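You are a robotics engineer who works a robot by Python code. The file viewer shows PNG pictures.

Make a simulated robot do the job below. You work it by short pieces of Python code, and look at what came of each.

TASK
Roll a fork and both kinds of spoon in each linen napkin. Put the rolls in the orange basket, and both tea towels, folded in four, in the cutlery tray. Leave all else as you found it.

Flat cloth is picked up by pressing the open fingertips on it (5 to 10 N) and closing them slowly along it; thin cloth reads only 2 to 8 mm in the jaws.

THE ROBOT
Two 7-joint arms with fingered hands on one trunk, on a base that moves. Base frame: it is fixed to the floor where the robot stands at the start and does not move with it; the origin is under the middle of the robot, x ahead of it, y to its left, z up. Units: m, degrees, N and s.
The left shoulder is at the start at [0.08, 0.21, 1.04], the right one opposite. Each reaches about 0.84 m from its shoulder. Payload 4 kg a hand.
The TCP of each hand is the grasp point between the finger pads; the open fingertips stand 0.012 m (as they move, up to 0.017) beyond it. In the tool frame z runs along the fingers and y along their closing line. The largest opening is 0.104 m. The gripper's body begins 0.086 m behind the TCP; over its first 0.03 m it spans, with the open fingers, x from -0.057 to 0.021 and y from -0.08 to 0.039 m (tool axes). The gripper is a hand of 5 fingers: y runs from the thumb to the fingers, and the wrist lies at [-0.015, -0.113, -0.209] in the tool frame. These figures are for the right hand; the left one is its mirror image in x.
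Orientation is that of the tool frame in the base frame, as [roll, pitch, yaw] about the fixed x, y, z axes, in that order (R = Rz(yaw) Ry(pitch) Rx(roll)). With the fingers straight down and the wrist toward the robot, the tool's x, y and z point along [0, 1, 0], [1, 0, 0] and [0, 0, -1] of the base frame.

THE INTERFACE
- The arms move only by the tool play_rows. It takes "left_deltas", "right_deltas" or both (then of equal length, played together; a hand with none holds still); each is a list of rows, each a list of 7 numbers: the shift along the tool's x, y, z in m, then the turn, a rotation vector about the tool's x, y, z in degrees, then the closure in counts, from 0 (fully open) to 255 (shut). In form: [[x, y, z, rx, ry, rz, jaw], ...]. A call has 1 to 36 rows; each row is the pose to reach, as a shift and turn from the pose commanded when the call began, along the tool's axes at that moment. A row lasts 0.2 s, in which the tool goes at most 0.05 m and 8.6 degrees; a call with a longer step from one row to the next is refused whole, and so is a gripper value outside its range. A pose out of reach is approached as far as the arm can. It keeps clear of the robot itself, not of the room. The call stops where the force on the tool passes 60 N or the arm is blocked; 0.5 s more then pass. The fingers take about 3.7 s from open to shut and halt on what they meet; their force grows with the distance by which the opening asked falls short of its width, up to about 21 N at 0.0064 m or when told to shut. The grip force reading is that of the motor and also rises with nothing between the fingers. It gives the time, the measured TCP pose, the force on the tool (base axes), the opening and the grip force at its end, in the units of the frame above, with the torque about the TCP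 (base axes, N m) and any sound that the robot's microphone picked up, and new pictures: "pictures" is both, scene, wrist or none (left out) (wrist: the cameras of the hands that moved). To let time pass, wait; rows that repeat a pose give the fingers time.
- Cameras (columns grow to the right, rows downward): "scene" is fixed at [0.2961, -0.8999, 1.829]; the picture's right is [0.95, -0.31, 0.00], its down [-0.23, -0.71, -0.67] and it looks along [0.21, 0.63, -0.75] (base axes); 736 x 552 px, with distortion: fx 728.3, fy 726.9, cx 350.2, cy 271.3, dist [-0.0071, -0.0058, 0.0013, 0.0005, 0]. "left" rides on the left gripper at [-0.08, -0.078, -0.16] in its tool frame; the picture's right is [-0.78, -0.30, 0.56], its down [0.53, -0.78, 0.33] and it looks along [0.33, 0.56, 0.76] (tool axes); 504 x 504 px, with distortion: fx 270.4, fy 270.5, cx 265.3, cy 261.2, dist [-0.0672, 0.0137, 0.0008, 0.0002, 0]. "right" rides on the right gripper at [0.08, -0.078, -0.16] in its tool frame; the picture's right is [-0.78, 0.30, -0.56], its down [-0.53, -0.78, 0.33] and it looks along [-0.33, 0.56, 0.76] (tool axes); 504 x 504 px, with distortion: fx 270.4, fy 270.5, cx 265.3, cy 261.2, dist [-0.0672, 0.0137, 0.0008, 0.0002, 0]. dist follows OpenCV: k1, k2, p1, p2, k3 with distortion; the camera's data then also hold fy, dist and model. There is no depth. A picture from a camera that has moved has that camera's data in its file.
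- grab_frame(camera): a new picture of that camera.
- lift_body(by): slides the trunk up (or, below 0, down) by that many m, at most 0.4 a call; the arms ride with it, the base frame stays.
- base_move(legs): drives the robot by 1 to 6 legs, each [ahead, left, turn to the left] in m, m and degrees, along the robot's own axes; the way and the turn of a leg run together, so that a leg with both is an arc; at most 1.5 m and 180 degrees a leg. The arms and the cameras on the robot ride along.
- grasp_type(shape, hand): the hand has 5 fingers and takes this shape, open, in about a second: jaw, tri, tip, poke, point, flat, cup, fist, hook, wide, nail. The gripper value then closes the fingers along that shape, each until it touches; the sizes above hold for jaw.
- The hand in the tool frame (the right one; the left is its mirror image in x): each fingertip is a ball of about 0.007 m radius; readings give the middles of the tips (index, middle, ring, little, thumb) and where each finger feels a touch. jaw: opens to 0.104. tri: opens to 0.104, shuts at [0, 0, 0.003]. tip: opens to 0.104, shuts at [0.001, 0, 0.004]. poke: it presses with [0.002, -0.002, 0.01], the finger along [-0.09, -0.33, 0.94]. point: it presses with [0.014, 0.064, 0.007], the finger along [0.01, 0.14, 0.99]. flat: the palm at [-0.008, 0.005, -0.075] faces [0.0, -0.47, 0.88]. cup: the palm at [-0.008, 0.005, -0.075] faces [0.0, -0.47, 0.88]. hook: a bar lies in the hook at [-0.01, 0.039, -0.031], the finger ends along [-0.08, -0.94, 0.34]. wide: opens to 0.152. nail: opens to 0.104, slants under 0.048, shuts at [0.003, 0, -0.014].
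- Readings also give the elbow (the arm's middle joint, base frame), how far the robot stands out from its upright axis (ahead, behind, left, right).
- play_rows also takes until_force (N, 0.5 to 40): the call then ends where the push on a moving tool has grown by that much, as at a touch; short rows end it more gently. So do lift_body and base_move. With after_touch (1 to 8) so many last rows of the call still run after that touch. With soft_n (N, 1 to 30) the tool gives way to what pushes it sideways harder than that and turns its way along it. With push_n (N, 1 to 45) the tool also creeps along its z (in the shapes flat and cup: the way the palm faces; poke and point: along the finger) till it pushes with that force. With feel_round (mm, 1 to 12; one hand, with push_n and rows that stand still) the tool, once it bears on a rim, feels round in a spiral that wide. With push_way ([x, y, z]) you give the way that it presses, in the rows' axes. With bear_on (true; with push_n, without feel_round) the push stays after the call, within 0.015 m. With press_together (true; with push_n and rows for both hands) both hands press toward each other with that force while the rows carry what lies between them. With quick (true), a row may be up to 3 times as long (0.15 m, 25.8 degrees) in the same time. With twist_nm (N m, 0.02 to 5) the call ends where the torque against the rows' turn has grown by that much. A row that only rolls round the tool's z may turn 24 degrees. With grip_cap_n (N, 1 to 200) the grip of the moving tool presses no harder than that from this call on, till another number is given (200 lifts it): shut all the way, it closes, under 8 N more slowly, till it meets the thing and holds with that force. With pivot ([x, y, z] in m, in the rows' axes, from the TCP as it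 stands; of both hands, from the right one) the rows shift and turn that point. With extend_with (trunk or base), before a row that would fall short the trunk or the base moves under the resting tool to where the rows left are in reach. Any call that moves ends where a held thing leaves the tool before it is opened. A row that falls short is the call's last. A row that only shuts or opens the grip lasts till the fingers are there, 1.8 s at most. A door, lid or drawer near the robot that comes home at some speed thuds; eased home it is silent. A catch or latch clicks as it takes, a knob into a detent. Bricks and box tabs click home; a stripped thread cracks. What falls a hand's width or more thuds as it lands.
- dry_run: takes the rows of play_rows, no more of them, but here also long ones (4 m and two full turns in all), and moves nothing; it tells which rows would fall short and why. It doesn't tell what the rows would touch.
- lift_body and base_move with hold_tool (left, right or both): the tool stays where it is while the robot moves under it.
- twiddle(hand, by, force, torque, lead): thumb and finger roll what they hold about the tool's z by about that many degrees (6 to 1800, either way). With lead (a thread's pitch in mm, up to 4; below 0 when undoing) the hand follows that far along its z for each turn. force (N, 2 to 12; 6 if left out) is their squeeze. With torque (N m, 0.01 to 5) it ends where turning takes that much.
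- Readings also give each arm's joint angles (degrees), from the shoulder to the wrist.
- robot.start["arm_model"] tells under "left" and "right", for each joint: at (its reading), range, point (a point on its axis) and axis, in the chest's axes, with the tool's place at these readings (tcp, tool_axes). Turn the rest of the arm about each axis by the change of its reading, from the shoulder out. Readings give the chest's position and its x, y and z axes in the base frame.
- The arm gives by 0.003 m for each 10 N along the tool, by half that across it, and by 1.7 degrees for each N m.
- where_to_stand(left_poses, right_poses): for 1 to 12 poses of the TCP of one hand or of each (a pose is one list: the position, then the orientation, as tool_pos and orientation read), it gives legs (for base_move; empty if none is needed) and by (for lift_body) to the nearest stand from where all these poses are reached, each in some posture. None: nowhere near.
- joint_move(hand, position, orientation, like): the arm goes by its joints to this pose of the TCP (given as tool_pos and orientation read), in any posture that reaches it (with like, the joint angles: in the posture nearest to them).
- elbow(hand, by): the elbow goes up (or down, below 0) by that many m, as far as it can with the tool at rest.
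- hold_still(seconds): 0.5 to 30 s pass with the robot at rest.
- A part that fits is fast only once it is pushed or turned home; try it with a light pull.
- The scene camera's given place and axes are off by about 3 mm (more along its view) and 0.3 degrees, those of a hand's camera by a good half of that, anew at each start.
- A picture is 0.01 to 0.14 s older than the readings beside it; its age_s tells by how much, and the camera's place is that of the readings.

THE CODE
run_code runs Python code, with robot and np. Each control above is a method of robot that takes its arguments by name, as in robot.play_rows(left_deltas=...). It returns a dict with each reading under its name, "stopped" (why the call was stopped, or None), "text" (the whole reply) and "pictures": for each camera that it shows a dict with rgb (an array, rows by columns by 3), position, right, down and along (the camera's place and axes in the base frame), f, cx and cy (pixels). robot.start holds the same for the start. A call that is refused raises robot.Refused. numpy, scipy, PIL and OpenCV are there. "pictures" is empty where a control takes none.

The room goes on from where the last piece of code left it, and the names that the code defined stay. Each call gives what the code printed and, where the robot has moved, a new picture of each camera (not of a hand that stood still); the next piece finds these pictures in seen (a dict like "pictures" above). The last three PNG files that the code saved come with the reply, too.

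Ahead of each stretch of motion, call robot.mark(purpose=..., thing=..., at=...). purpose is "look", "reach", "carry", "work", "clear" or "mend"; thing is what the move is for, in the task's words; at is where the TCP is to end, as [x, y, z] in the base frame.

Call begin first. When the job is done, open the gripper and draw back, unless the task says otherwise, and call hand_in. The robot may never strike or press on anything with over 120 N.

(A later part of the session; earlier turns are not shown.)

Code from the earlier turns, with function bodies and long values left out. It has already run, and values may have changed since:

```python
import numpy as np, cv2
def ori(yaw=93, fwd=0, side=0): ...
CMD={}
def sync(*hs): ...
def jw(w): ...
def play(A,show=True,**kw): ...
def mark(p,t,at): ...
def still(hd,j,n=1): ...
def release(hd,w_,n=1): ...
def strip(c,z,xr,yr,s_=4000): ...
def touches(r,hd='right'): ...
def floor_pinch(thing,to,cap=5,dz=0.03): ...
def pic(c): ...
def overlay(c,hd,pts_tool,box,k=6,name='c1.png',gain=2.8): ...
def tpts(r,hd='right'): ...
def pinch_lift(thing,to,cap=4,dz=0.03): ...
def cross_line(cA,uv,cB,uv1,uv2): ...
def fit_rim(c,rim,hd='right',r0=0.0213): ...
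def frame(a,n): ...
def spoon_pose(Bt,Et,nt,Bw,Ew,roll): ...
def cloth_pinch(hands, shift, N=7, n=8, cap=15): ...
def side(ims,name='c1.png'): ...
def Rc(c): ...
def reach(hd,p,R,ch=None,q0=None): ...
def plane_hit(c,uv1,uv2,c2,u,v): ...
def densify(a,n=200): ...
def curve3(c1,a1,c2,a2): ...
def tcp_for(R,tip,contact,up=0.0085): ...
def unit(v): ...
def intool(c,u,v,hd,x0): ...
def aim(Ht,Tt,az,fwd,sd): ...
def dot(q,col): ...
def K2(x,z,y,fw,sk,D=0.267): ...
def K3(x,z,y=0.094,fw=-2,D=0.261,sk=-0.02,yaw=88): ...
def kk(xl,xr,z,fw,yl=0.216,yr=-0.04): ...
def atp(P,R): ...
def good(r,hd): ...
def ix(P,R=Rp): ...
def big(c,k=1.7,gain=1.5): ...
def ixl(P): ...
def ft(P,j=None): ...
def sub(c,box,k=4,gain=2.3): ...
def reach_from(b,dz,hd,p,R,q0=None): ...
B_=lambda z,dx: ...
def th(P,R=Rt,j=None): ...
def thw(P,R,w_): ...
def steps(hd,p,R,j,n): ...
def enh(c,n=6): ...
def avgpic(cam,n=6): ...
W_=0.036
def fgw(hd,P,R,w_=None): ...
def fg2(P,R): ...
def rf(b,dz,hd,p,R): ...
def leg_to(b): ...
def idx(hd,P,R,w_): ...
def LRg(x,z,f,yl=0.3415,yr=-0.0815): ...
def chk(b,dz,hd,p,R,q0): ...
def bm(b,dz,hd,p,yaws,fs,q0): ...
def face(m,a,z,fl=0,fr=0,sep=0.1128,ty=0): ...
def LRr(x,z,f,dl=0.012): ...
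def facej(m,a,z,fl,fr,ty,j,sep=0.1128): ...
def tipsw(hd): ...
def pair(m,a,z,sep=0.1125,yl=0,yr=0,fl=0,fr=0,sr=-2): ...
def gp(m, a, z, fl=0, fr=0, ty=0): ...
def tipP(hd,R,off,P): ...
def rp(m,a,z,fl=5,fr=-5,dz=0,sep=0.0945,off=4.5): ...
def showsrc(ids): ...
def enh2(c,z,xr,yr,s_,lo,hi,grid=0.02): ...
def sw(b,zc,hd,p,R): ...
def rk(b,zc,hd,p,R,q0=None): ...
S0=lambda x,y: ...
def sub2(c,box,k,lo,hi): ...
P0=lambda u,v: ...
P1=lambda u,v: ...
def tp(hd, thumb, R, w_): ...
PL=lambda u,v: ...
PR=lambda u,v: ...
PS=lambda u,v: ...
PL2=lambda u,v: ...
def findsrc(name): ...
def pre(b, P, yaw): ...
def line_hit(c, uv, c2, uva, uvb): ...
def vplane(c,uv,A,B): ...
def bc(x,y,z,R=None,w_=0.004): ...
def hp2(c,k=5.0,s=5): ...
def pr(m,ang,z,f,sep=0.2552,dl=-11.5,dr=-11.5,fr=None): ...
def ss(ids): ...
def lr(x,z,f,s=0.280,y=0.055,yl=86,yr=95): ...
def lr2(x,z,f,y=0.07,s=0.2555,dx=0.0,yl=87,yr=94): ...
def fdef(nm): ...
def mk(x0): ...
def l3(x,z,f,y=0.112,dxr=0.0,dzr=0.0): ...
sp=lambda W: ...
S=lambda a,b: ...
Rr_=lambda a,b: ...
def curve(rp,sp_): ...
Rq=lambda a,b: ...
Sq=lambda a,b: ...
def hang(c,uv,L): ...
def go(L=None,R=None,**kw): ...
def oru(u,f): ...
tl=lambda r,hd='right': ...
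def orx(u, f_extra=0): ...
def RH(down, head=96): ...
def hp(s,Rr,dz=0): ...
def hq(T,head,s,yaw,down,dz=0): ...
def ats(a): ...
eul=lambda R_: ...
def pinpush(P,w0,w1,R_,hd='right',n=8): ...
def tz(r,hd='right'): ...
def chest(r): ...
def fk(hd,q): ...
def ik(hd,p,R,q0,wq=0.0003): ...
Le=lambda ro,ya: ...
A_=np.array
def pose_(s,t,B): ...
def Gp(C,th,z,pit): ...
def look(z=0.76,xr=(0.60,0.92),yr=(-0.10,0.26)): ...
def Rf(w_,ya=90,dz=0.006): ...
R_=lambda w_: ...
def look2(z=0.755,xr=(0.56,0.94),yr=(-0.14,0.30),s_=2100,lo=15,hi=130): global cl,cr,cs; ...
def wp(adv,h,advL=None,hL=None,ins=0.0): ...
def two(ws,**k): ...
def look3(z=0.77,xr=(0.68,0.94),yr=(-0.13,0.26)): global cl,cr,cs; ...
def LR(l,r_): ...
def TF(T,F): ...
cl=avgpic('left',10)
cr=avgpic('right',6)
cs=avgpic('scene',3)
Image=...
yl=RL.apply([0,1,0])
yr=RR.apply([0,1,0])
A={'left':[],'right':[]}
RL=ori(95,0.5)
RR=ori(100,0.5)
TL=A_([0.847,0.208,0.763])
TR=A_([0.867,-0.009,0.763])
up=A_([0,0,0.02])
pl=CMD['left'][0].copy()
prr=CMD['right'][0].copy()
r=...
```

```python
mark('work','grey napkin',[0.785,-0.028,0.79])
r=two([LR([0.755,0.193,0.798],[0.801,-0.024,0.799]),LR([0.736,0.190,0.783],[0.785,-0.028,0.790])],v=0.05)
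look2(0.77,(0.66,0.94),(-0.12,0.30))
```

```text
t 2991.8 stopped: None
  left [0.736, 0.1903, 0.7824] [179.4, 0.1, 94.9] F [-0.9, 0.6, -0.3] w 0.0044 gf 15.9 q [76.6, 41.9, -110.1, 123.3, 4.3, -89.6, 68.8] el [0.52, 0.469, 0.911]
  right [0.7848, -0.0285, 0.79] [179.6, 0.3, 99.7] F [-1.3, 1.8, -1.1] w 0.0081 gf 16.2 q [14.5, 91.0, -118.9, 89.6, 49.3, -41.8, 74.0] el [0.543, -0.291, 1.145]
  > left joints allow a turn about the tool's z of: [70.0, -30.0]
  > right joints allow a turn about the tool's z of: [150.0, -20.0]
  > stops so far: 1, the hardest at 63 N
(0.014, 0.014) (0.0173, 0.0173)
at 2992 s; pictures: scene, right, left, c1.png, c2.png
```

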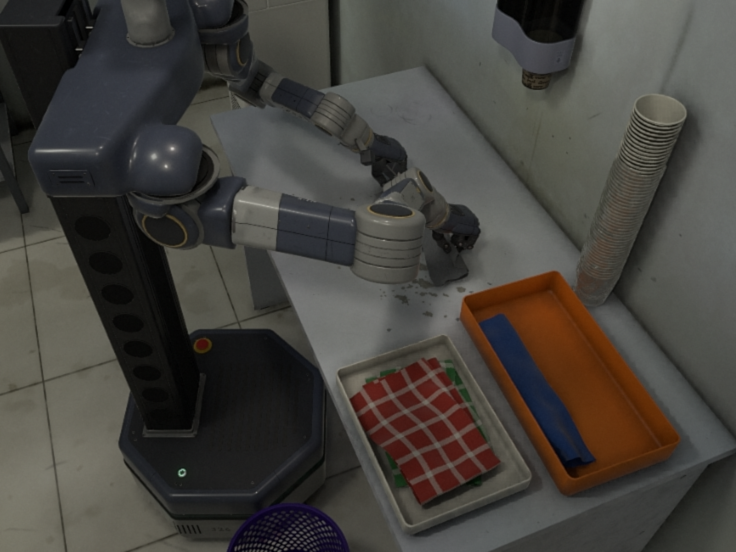

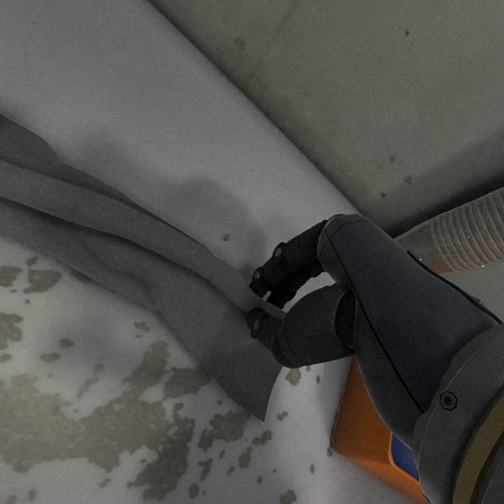

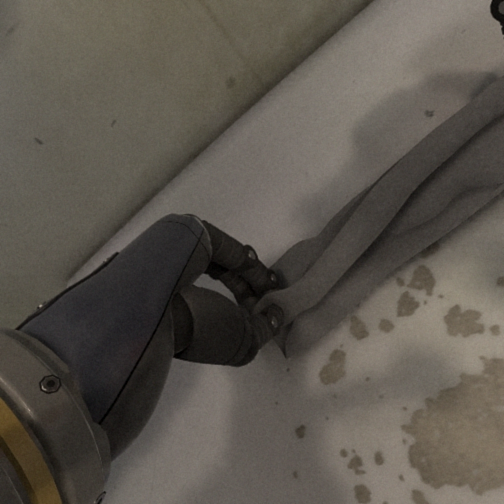

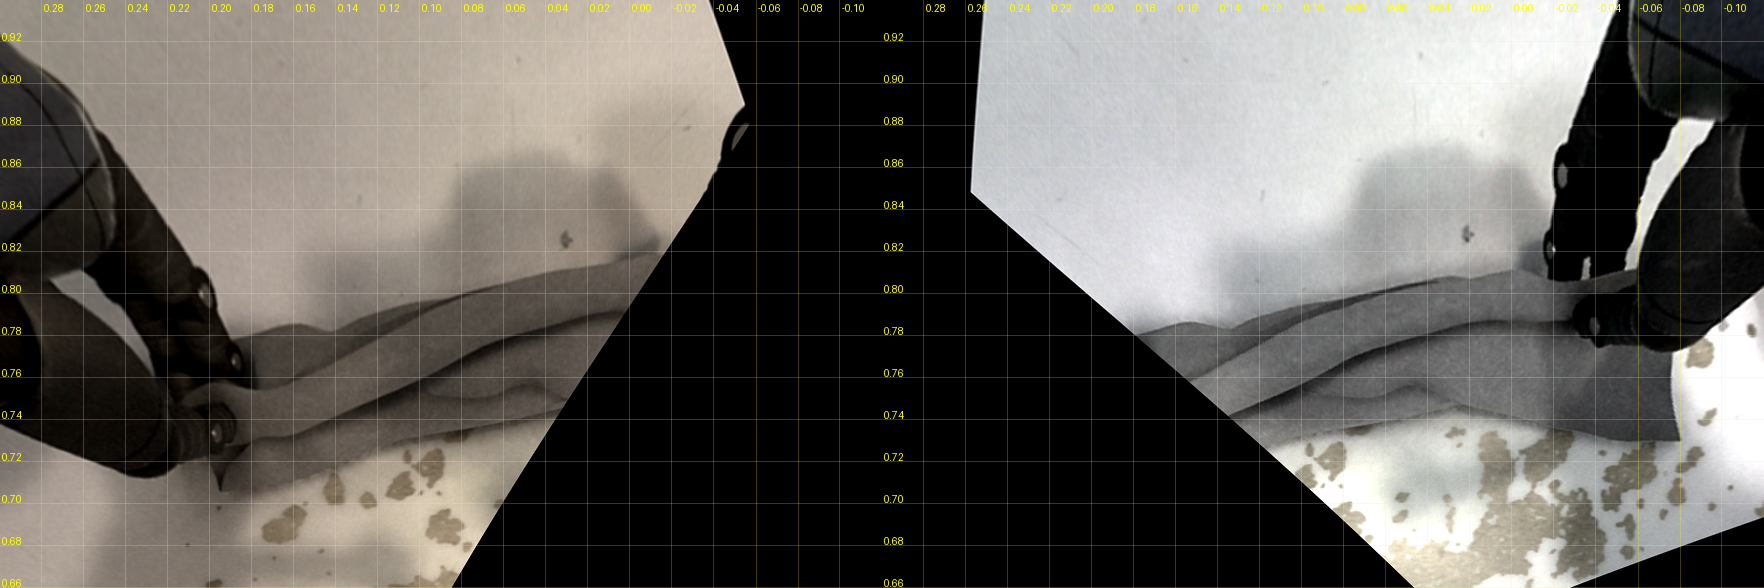

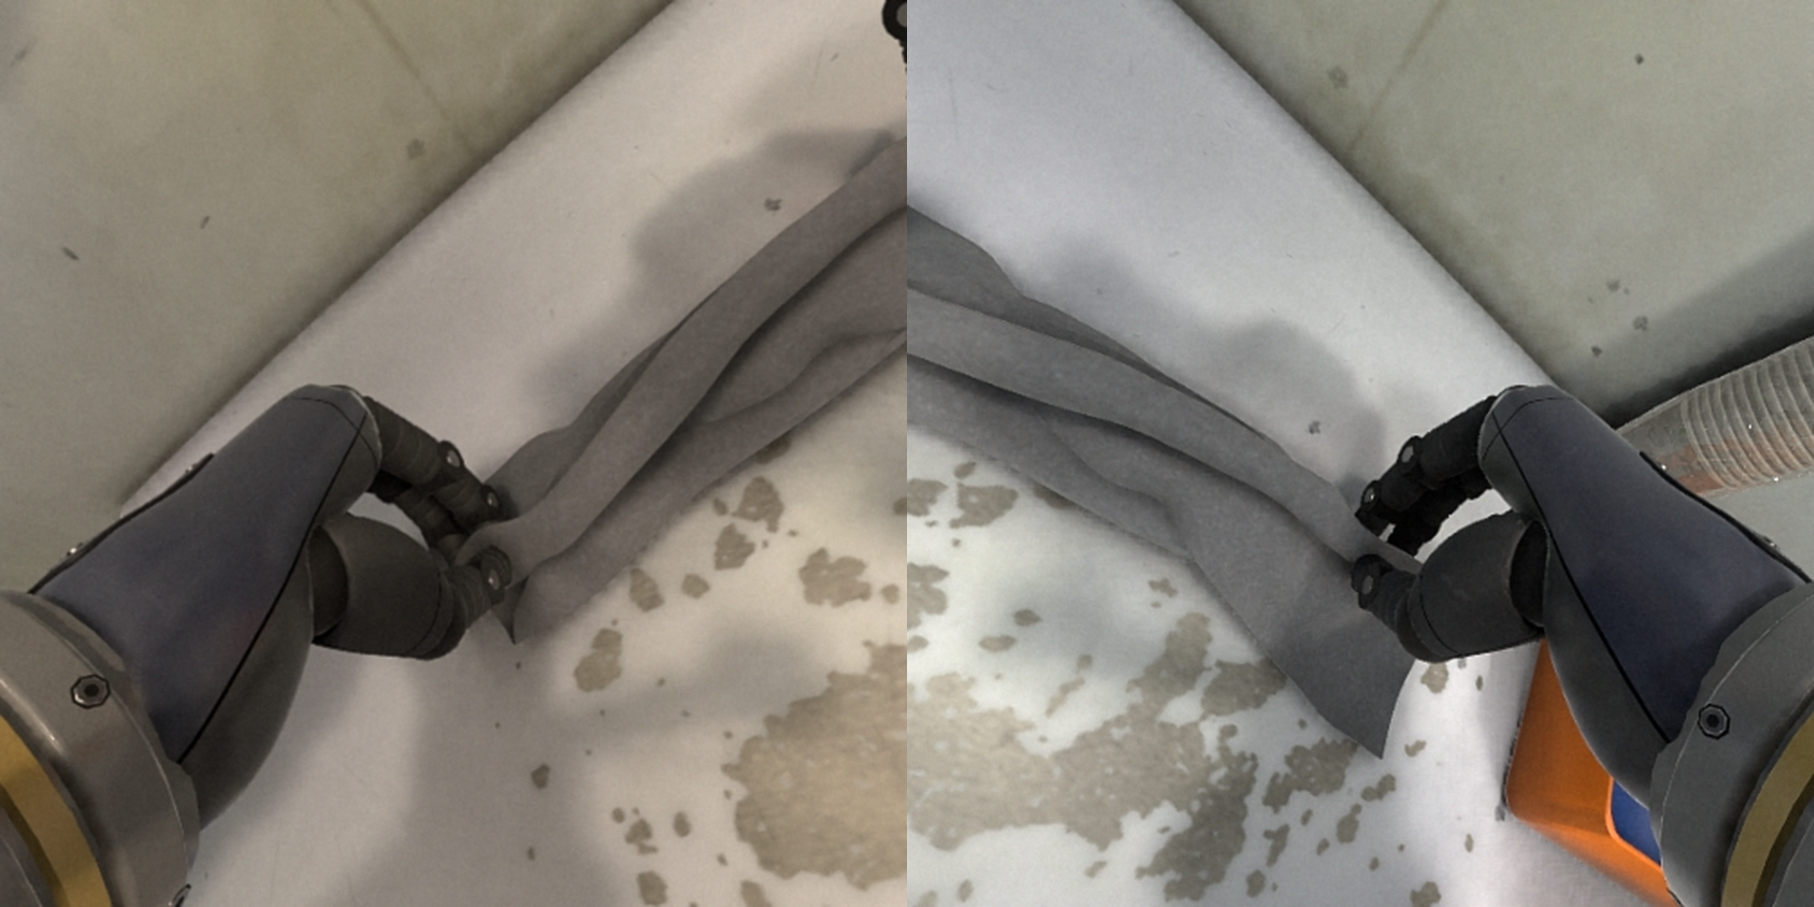

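```python
print(W_)
mark('clear','grey napkin',[0.75,0.18,0.81])
pl=A_([0.733,0.191,0.779]);yl=RL.apply([0,1,0])
A={'left':[(pl,RL,255)]}
for i in range(1,5):
    A['left'].append((pl-yl*0.002*i+A_([0,0,-0.0003*i]),RL,255+(jw(0.028)-255)*i/4))
for i,dz in enumerate([0.005,0.012,0.021]):
    A['left'].append((pl-yl*(0.009+0.001*i)+A_([0,0,dz]),RL,jw(0.032+0.004*i)))
r=play(A,show=False);print(r['stopped'])
RS=ori(88,-14)
r=go(L=[fg2([0.788,0.184,0.81],RS)],v=0.08)
look2(0.77,(0.66,0.94),(-0.12,0.30))
try:
    go(L=[fg2([0.785,0.182,0.775],RS),fg2([0.74,0.178,0.772],RS),fg2([0.695,0.172,0.764],RS)],v=0.05,dry=True)
except Exception as e:print(e)
```

```text
0.036
None
t 2995.4 stopped: None
  left [0.7651, 0.1849, 0.819] [-166.1, 0.0, 87.8] F [-0.5, -1.2, -0.9] w 0.0363 gf 0.1 q [60.2, 48.0, -80.7, 113.3, 32.6, -98.6, 52.4] el [0.579, 0.447, 0.927]
  > left joints allow a turn about the tool's z of: [210.0, -120.0]
  > stops so far: 1, the hardest at 63 N
5 rows; every row is in reach
left fingertips at the last pose, as now bent (base frame): [[0.695, 0.164, 0.763], [0.695, 0.182, 0.763], [0.679, 0.198, 0.828], [0.679, 0.209, 0.835], [0.646, 0.174, 0.776]]
at 2996 s; pictures: scene, left, c1.png, c2.png
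```

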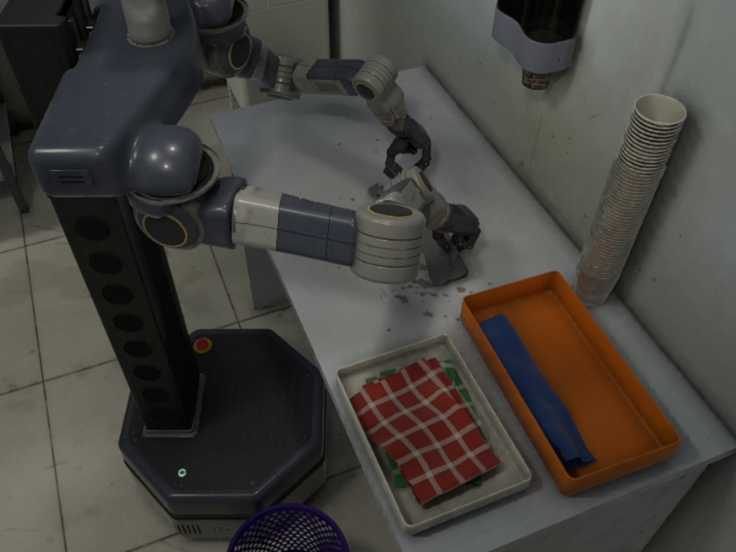

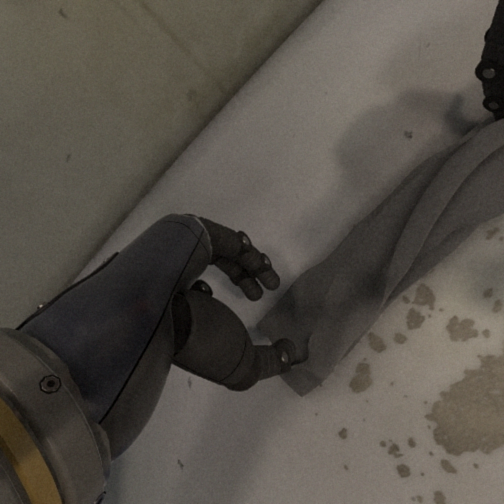

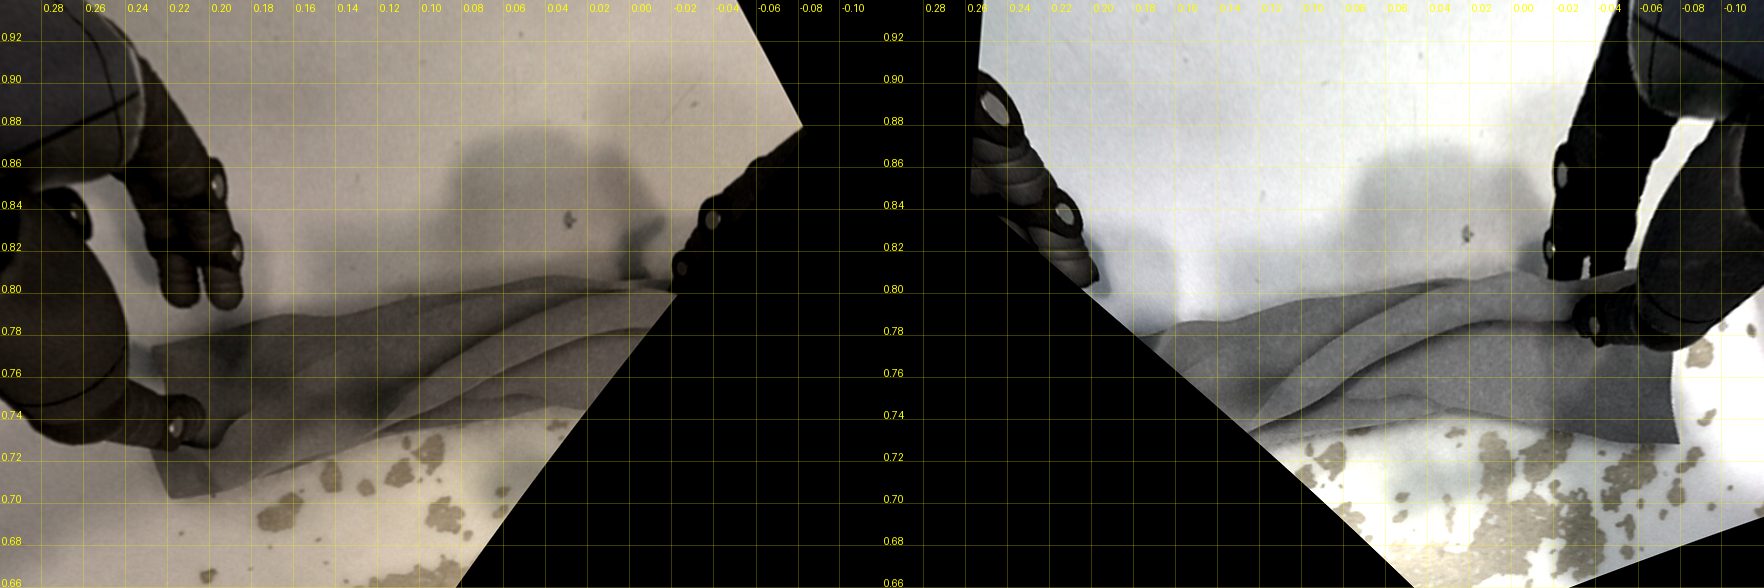

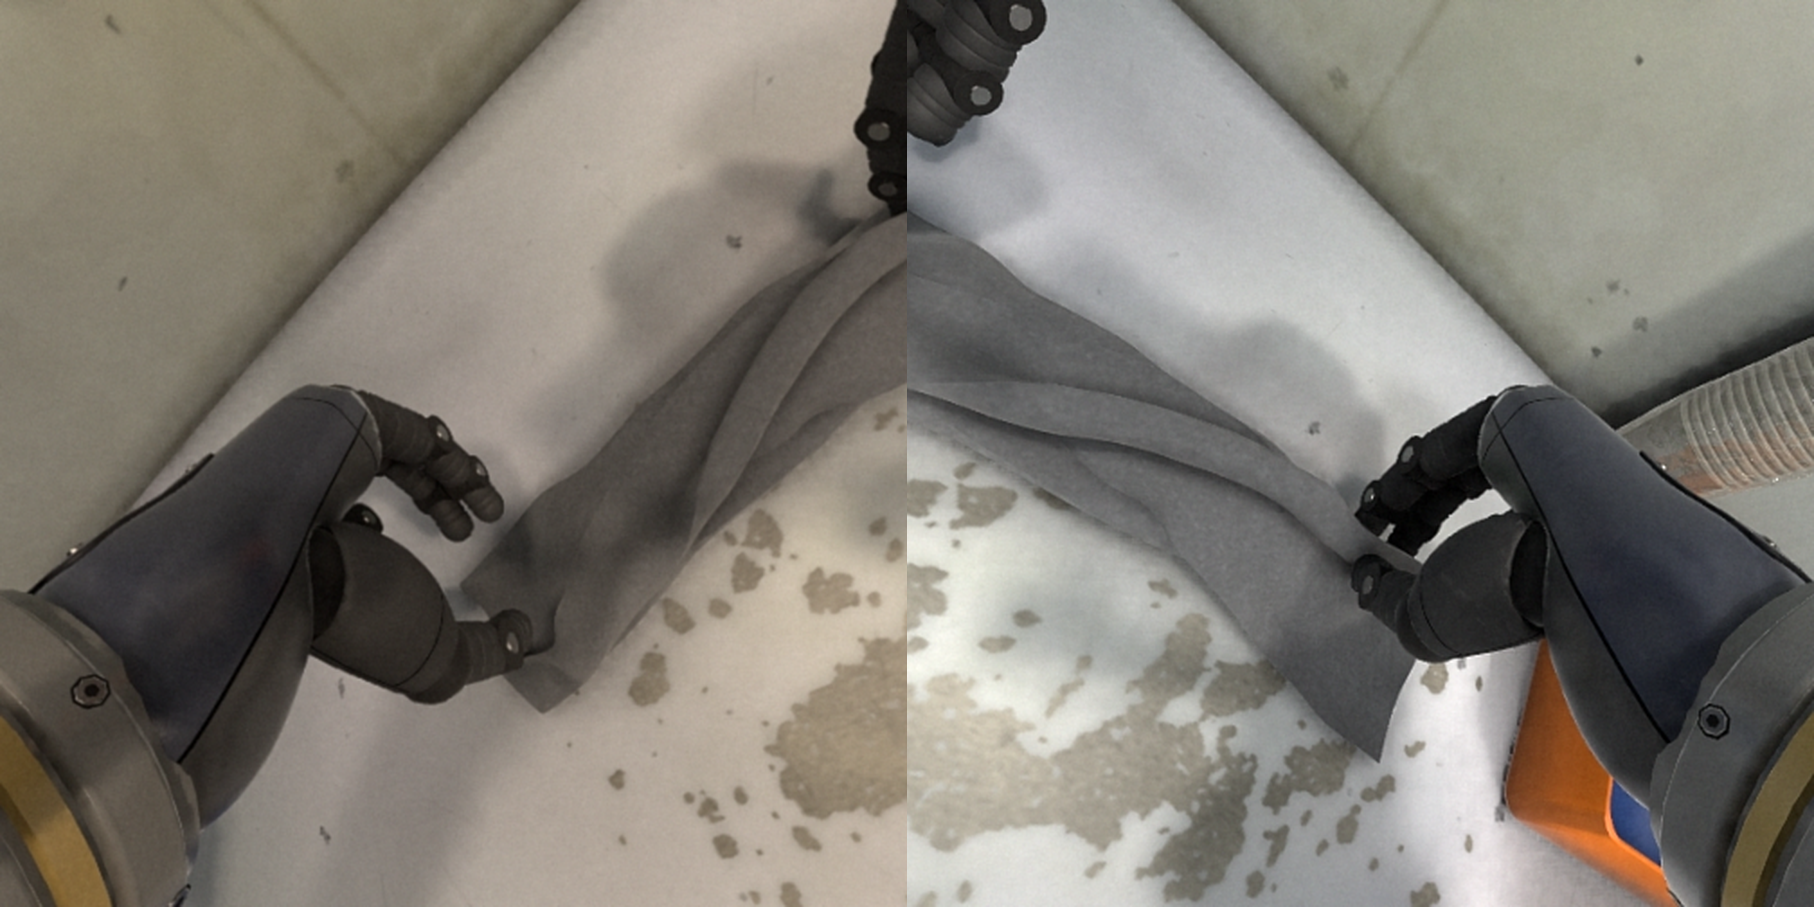

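```python
import cv2
def hpo(c,z,xr,yr,s_=4200,k=5.0):
    # high-pass ortho view with a grid
    from PIL import ImageDraw
    H=int((xr[1]-xr[0])*s_);W=int((yr[1]-yr[0])*s_)
    X,Y=np.meshgrid(xr[1]-np.arange(H)/s_,yr[1]-np.arange(W)/s_,indexing='ij')
    P=np.stack([X,Y,np.full_like(X,z)],-1).reshape(-1,3)-np.array(c['position'])
    a=P@np.array(c['right']);b=P@np.array(c['down']);d=P@np.array(c['along'])
    x=a/d;y=b/d;r2=x*x+y*y
    if c['rgb'].shape[0]==504: f=1-0.0672*r2+0.0137*r2*r2
    else: f=1-0.0071*r2-0.0058*r2*r2
    u=(c['cx']+c['f']*x*f).reshape(H,W).astype(np.float32);v=(c['cy']+c['f']*y*f).reshape(H,W).astype(np.float32)
    g=np.asarray(c['rgb'],np.float32).mean(2)
    g=np.log(g+4);g=cv2.GaussianBlur(g,(0,0),0.6)
    h=g-0.8*cv2.GaussianBlur(g,(0,0),7)
    o=cv2.remap(h,u,v,cv2.INTER_CUBIC,borderValue=0)
    m=np.median(o[o!=0]);o=np.clip(128+(o-m)*128*k,0,255).astype(np.uint8)
    im=Image.fromarray(o).convert('RGB');dr=ImageDraw.Draw(im)
    for xx in np.arange(np.ceil(xr[0]/0.02)*0.02,xr[1],0.02):
        p=(xr[1]-xx)*s_;dr.line([(0,p),(12,p)],fill=(255,255,0));dr.text((14,p-5),'%.2f'%xx,fill=(255,255,0))
        for yy in np.arange(np.ceil(yr[0]/0.02)*0.02,yr[1],0.02):
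            q=(yr[1]-yy)*s_;dr.ellipse([q-1,p-1,q+1,p+1],fill=(255,0,0))
    for yy in np.arange(np.ceil(yr[0]/0.02)*0.02,yr[1],0.02):
        q=(yr[1]-yy)*s_;dr.text((q-10,2),'%.2f'%yy,fill=(255,255,0))
    return im
def look4(z=0.77,xr=(0.68,0.85),yr=(-0.11,0.26),n=10,k=4.0,name='c1.png'):
    global cl,cr,cs
    try:
        cl=avgpic('left',n);cr=avgpic('right',n);cs=avgpic('scene',4)
        a=hpo(cl,z,xr,yr,k=k);b=hpo(cr,z,xr,yr,k=k)
        im=Image.new('RGB',(a.width,a.height*2));im.paste(a,(0,0));im.paste(b,(0,a.height));im.save(name)
        side([big(cl,1.8,1.5),big(cr,1.8,1.8)],'c2.png')
    except Exception as e:print('pic',e)
look4()
```

```text
at 2996 s; pictures: c1.png, c2.png
```

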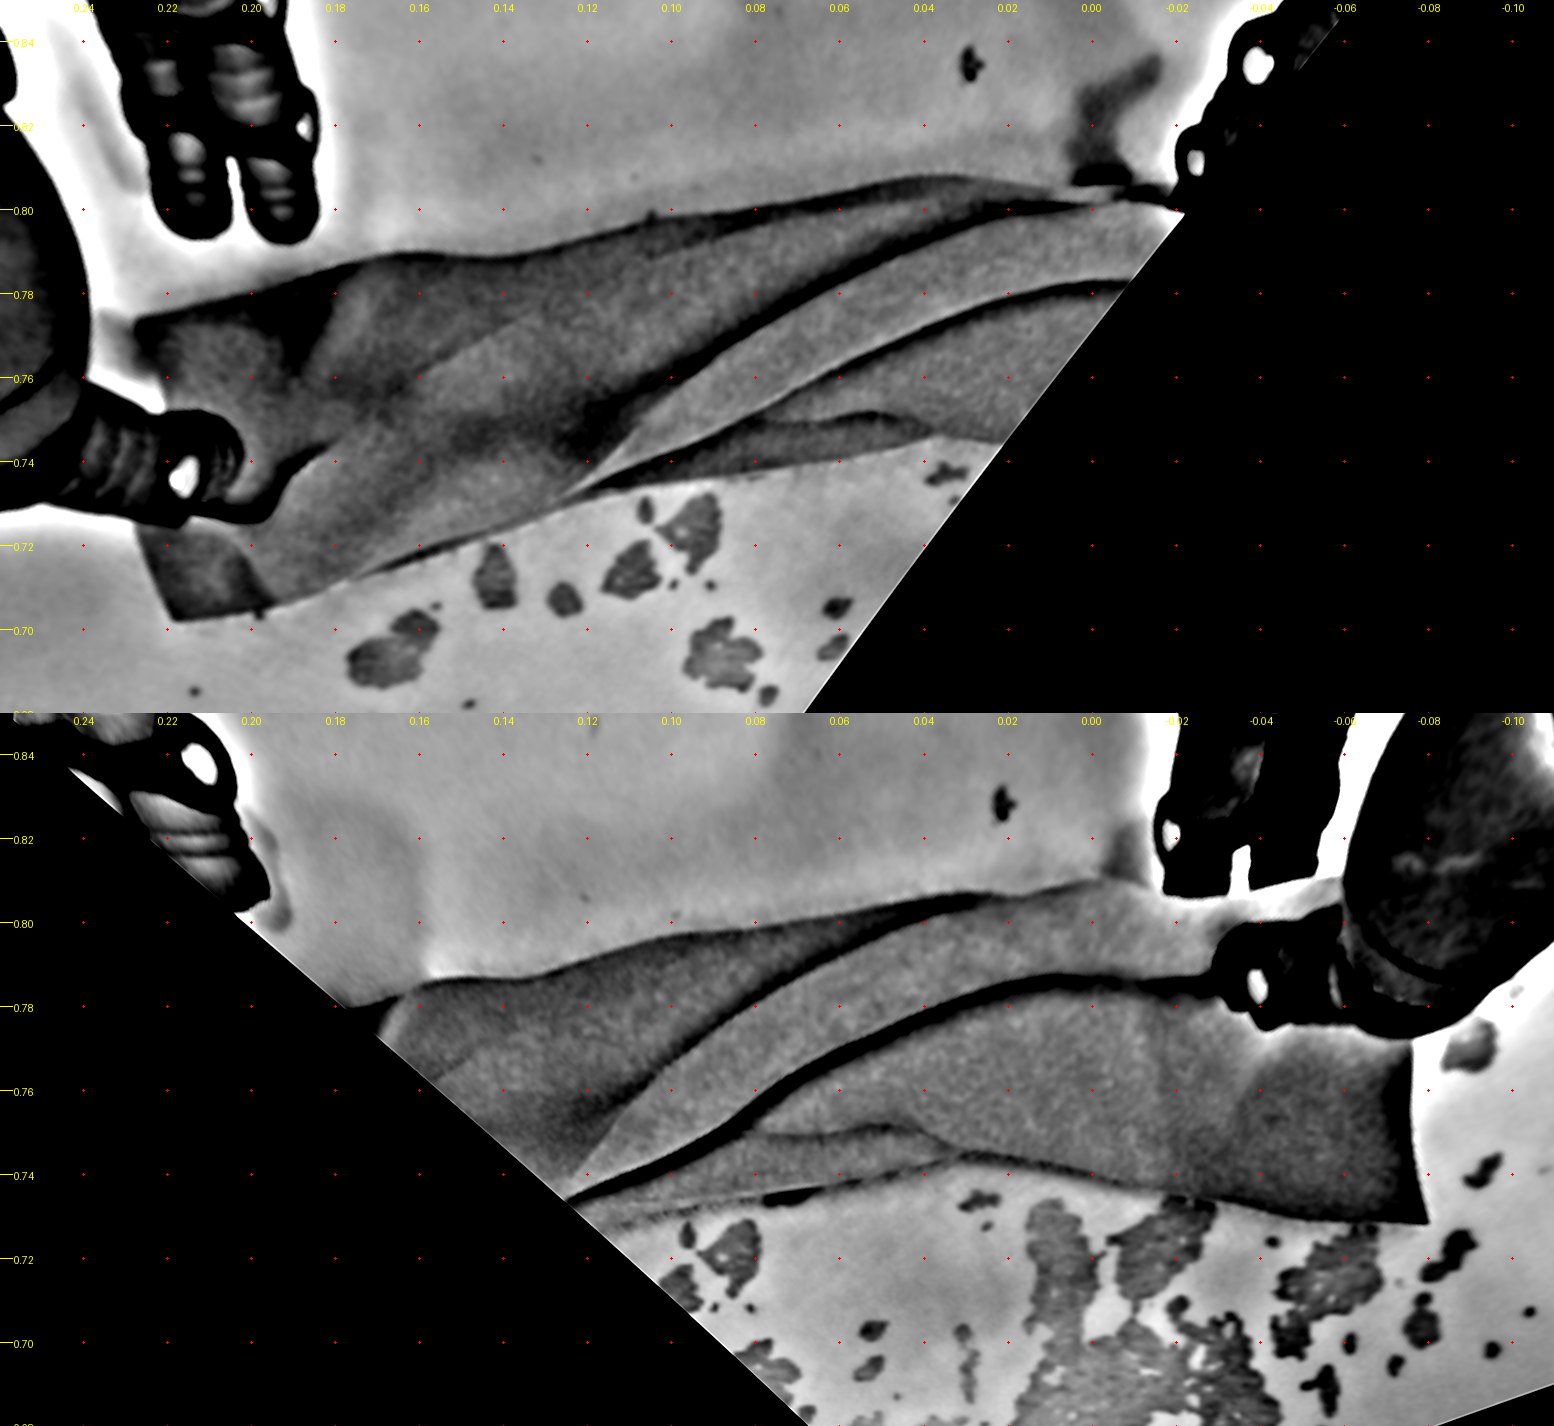

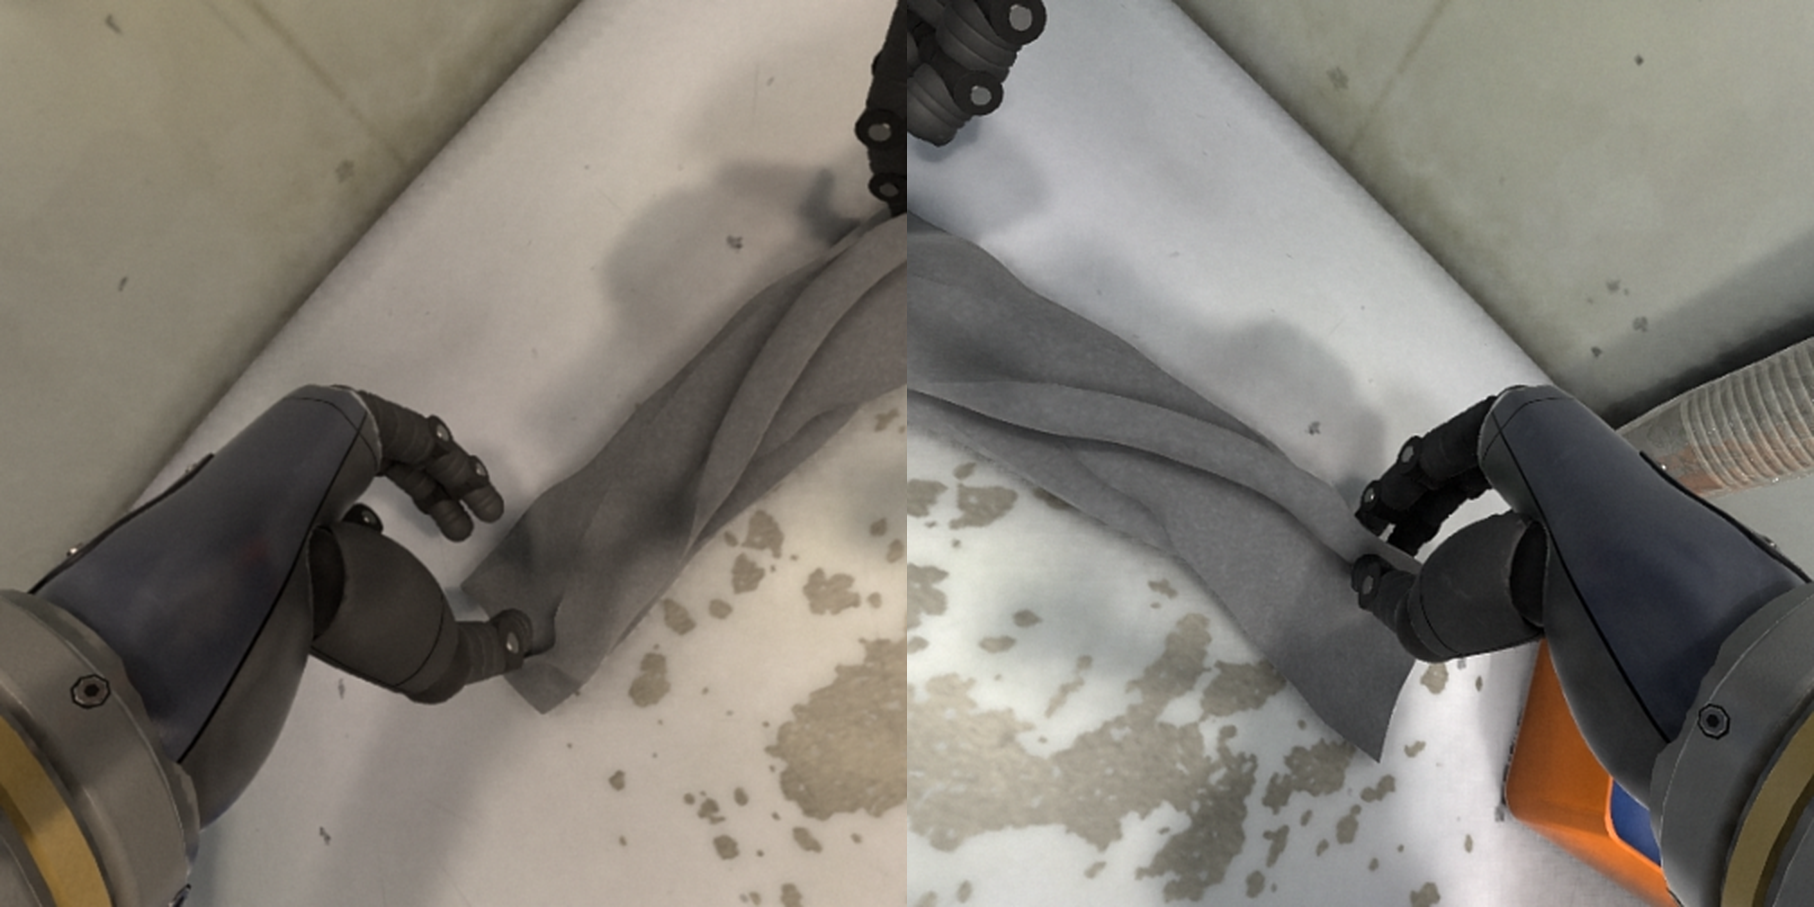

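```python
mark('work','grey napkin',[0.755,-0.035,0.787])
Rq=ori(100,0.5);F0=A_([0.785,-0.028,0.79])+Rq.apply([0,0.008,0.004])
A={'right':[]}
ws=[0.008,0.016,0.024,0.031,0.036,0.036,0.036]
for i,w_ in enumerate(ws):
    s=(i+1)/len(ws);R_=ori(100,0.5-12*s)
    F=F0+A_([-0.024*s,-0.005*s,-0.005*s])
    A['right'].append((F-R_.apply([0,w_/2+0.007,0.004]),R_,jw(w_)))
r=play(A,show=False);print(r['stopped'],r['right_force'] if 'right_force' in r else '')
mark('reach','grey napkin',[0.79,0.06,0.84])
RS2=ori(102,-14)
r=go(L=[fg2([0.78,0.23,0.83],RS),fg2([0.775,0.29,0.845],RS),fg2([0.775,0.295,0.845],RS)],R=[fg2(F+A_([-0.003,0,0.028]),R_),fg2([0.795,0.01,0.83],RS2),fg2([0.82,0.05,0.835],RS2)],v=0.10)
look4()
```

```text
None 
t 2998.9 stopped: None
  left [0.7525, 0.2965, 0.8536] [-166.2, 0.1, 87.8] F [-1.5, -1.2, -0.6] w 0.0363 gf 0.0 q [83.4, 51.5, -77.4, 119.9, 44.2, -98.7, 35.5] el [0.508, 0.503, 0.939]
  right [0.797, 0.0459, 0.8446] [-165.8, 0.4, 101.8] F [-2.0, 0.3, -0.2] w 0.0332 gf 0.0 q [-1.9, 96.9, -111.2, 71.6, 85.7, -56.1, 48.3] el [0.58, -0.216, 1.172]
  > left joints allow a turn about the tool's z of: [210.0, -140.0]
  > right joints allow a turn about the tool's z of: [90.0, -90.0]
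  > stops so far: 1, the hardest at 63 N
at 2999 s; pictures: scene, right, left, c1.png, c2.png
```

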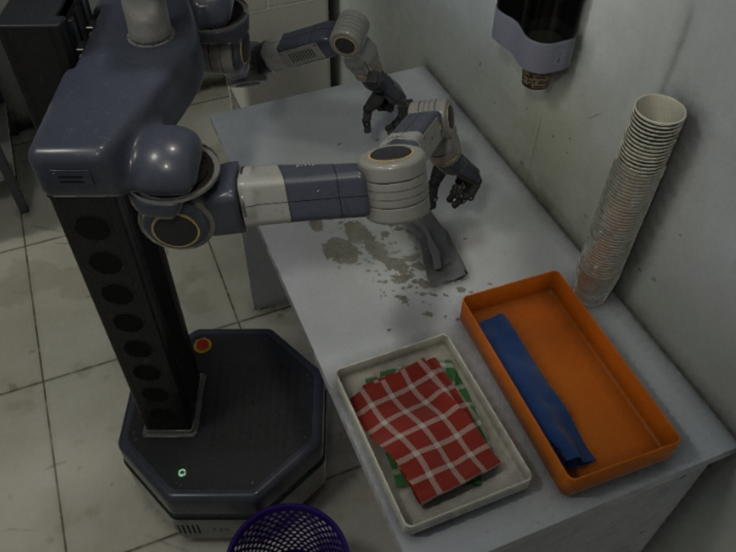

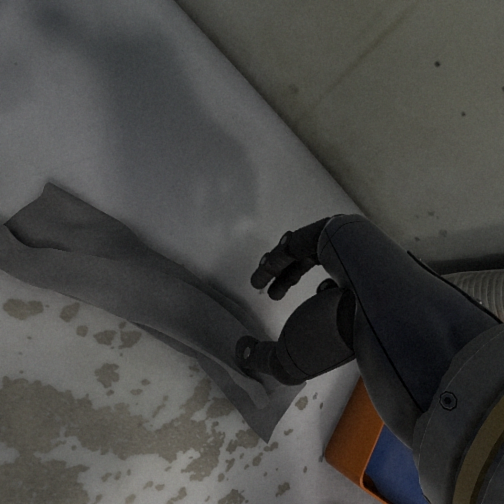

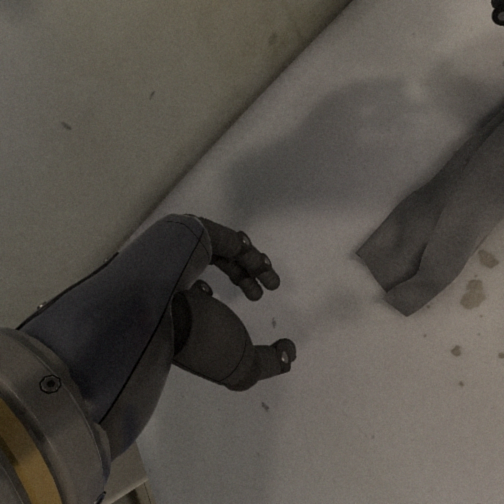

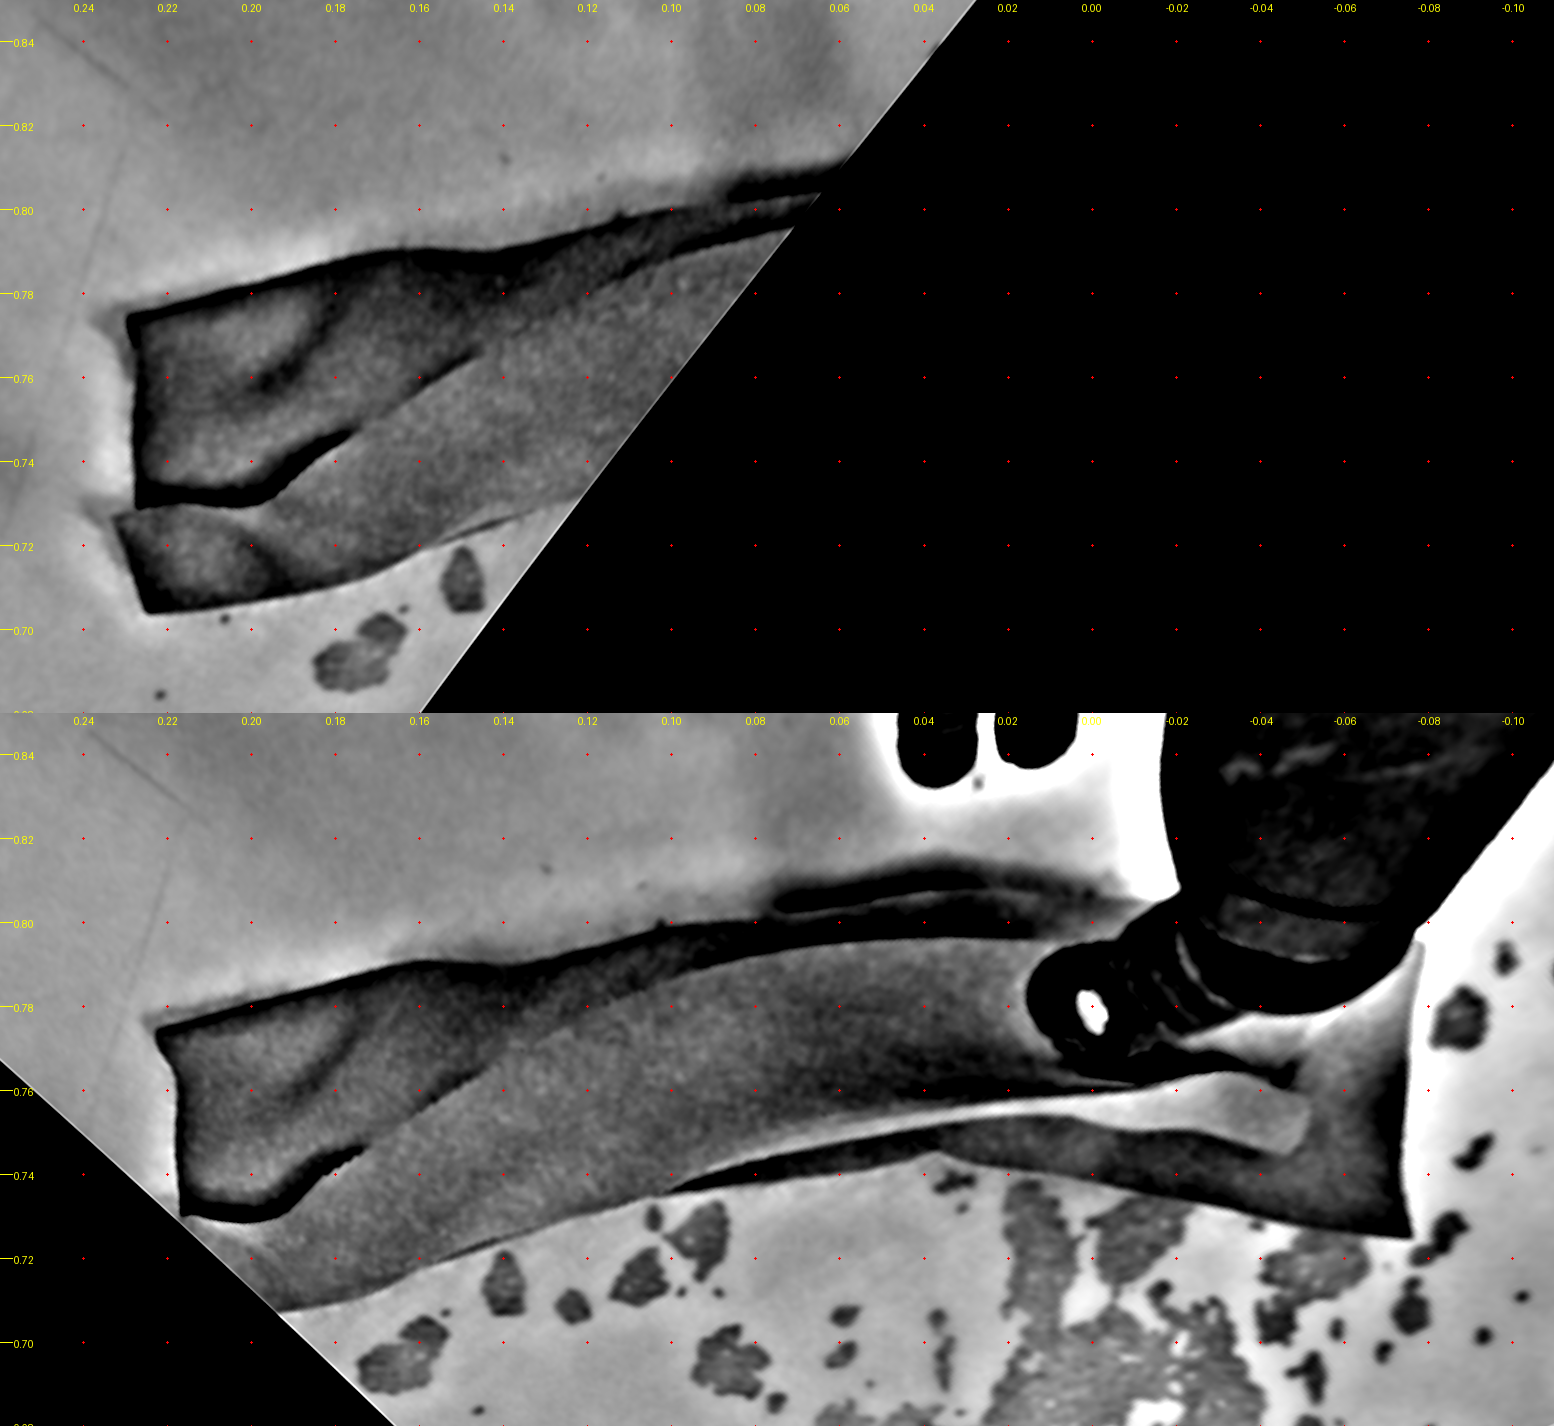

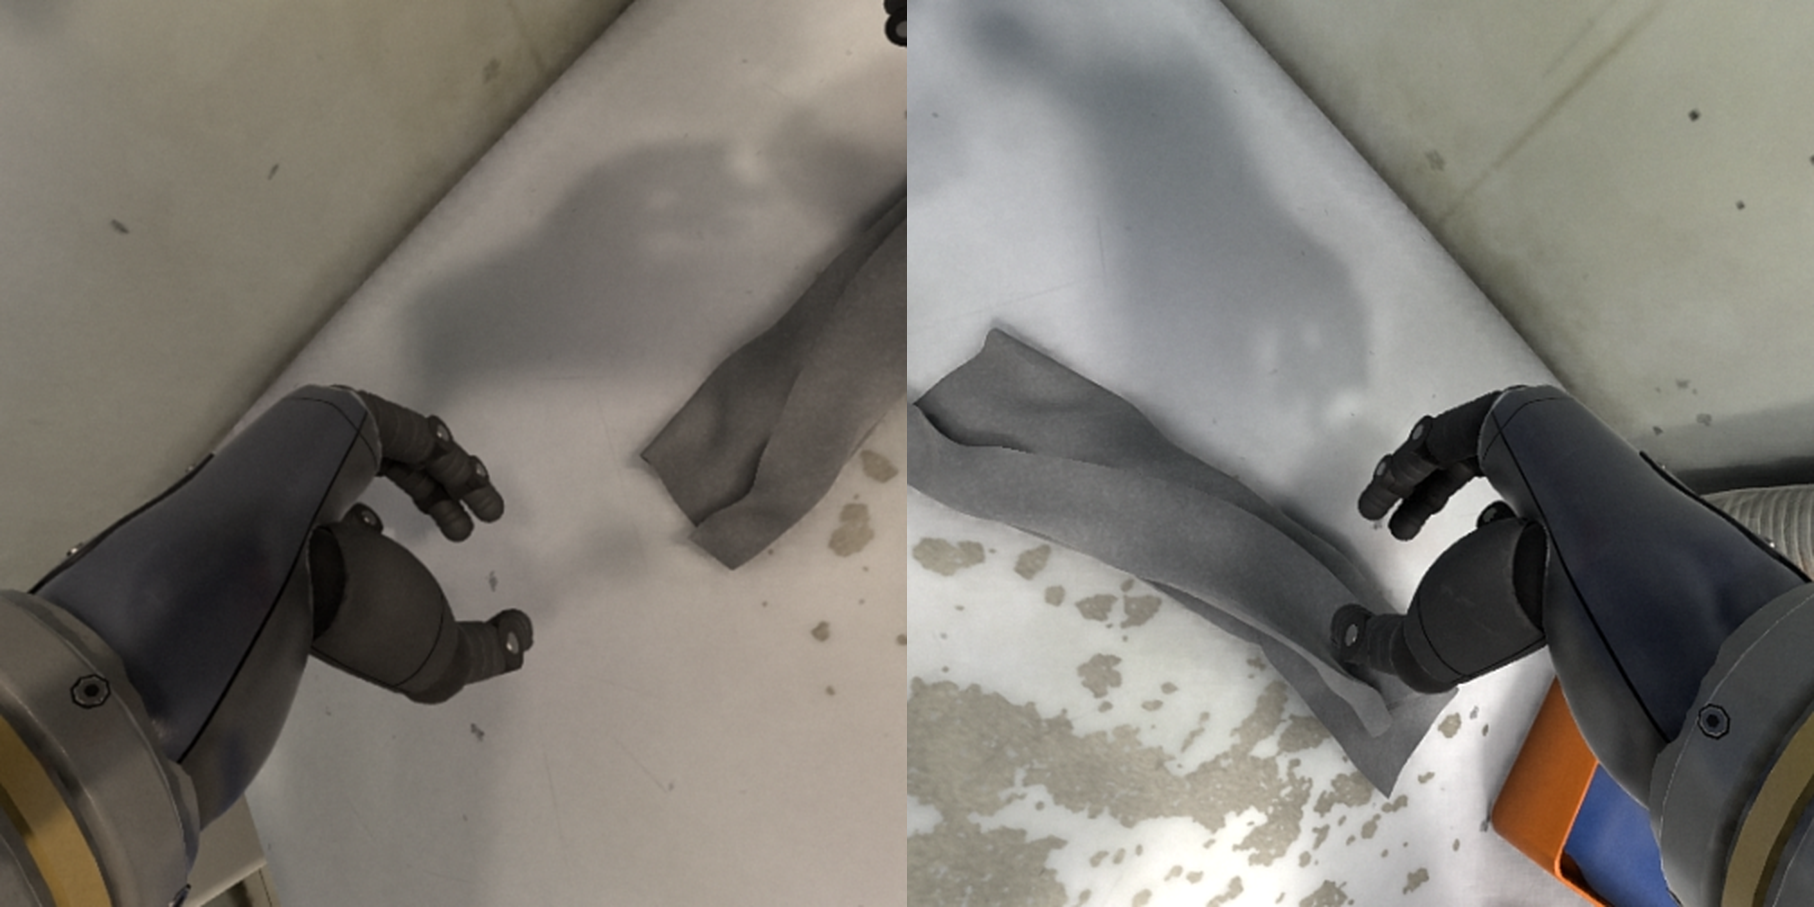

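```python
mark('work','grey napkin',[0.672,0.063,0.772])
r=go(R=[fg2([0.816,0.091,0.80],RS2),fg2([0.810,0.091,0.783],RS2)],v=0.08,show=False)
path=[[0.800,0.090,0.782],[0.780,0.086,0.7845],[0.757,0.081,0.783],[0.737,0.077,0.776],[0.717,0.072,0.765],[0.697,0.068,0.7625]]
r=go(R=[fg2(p,RS2) for p in path],v=0.035)
look4(0.77,(0.64,0.83))
```

```text
t 3001.5 stopped: None
  right [0.6745, 0.0632, 0.7715] [-166.0, 0.4, 101.7] F [-1.9, 1.0, -0.1] w 0.0332 gf 0.2 q [-1.5, 93.7, -121.2, 95.4, 63.9, -52.4, 81.6] el [0.581, -0.217, 1.16]
  > right joints allow a turn about the tool's z of: [140.0, -30.0]
  > stops so far: 1, the hardest at 63 N
at 3002 s; pictures: scene, right, c1.png, c2.png
```

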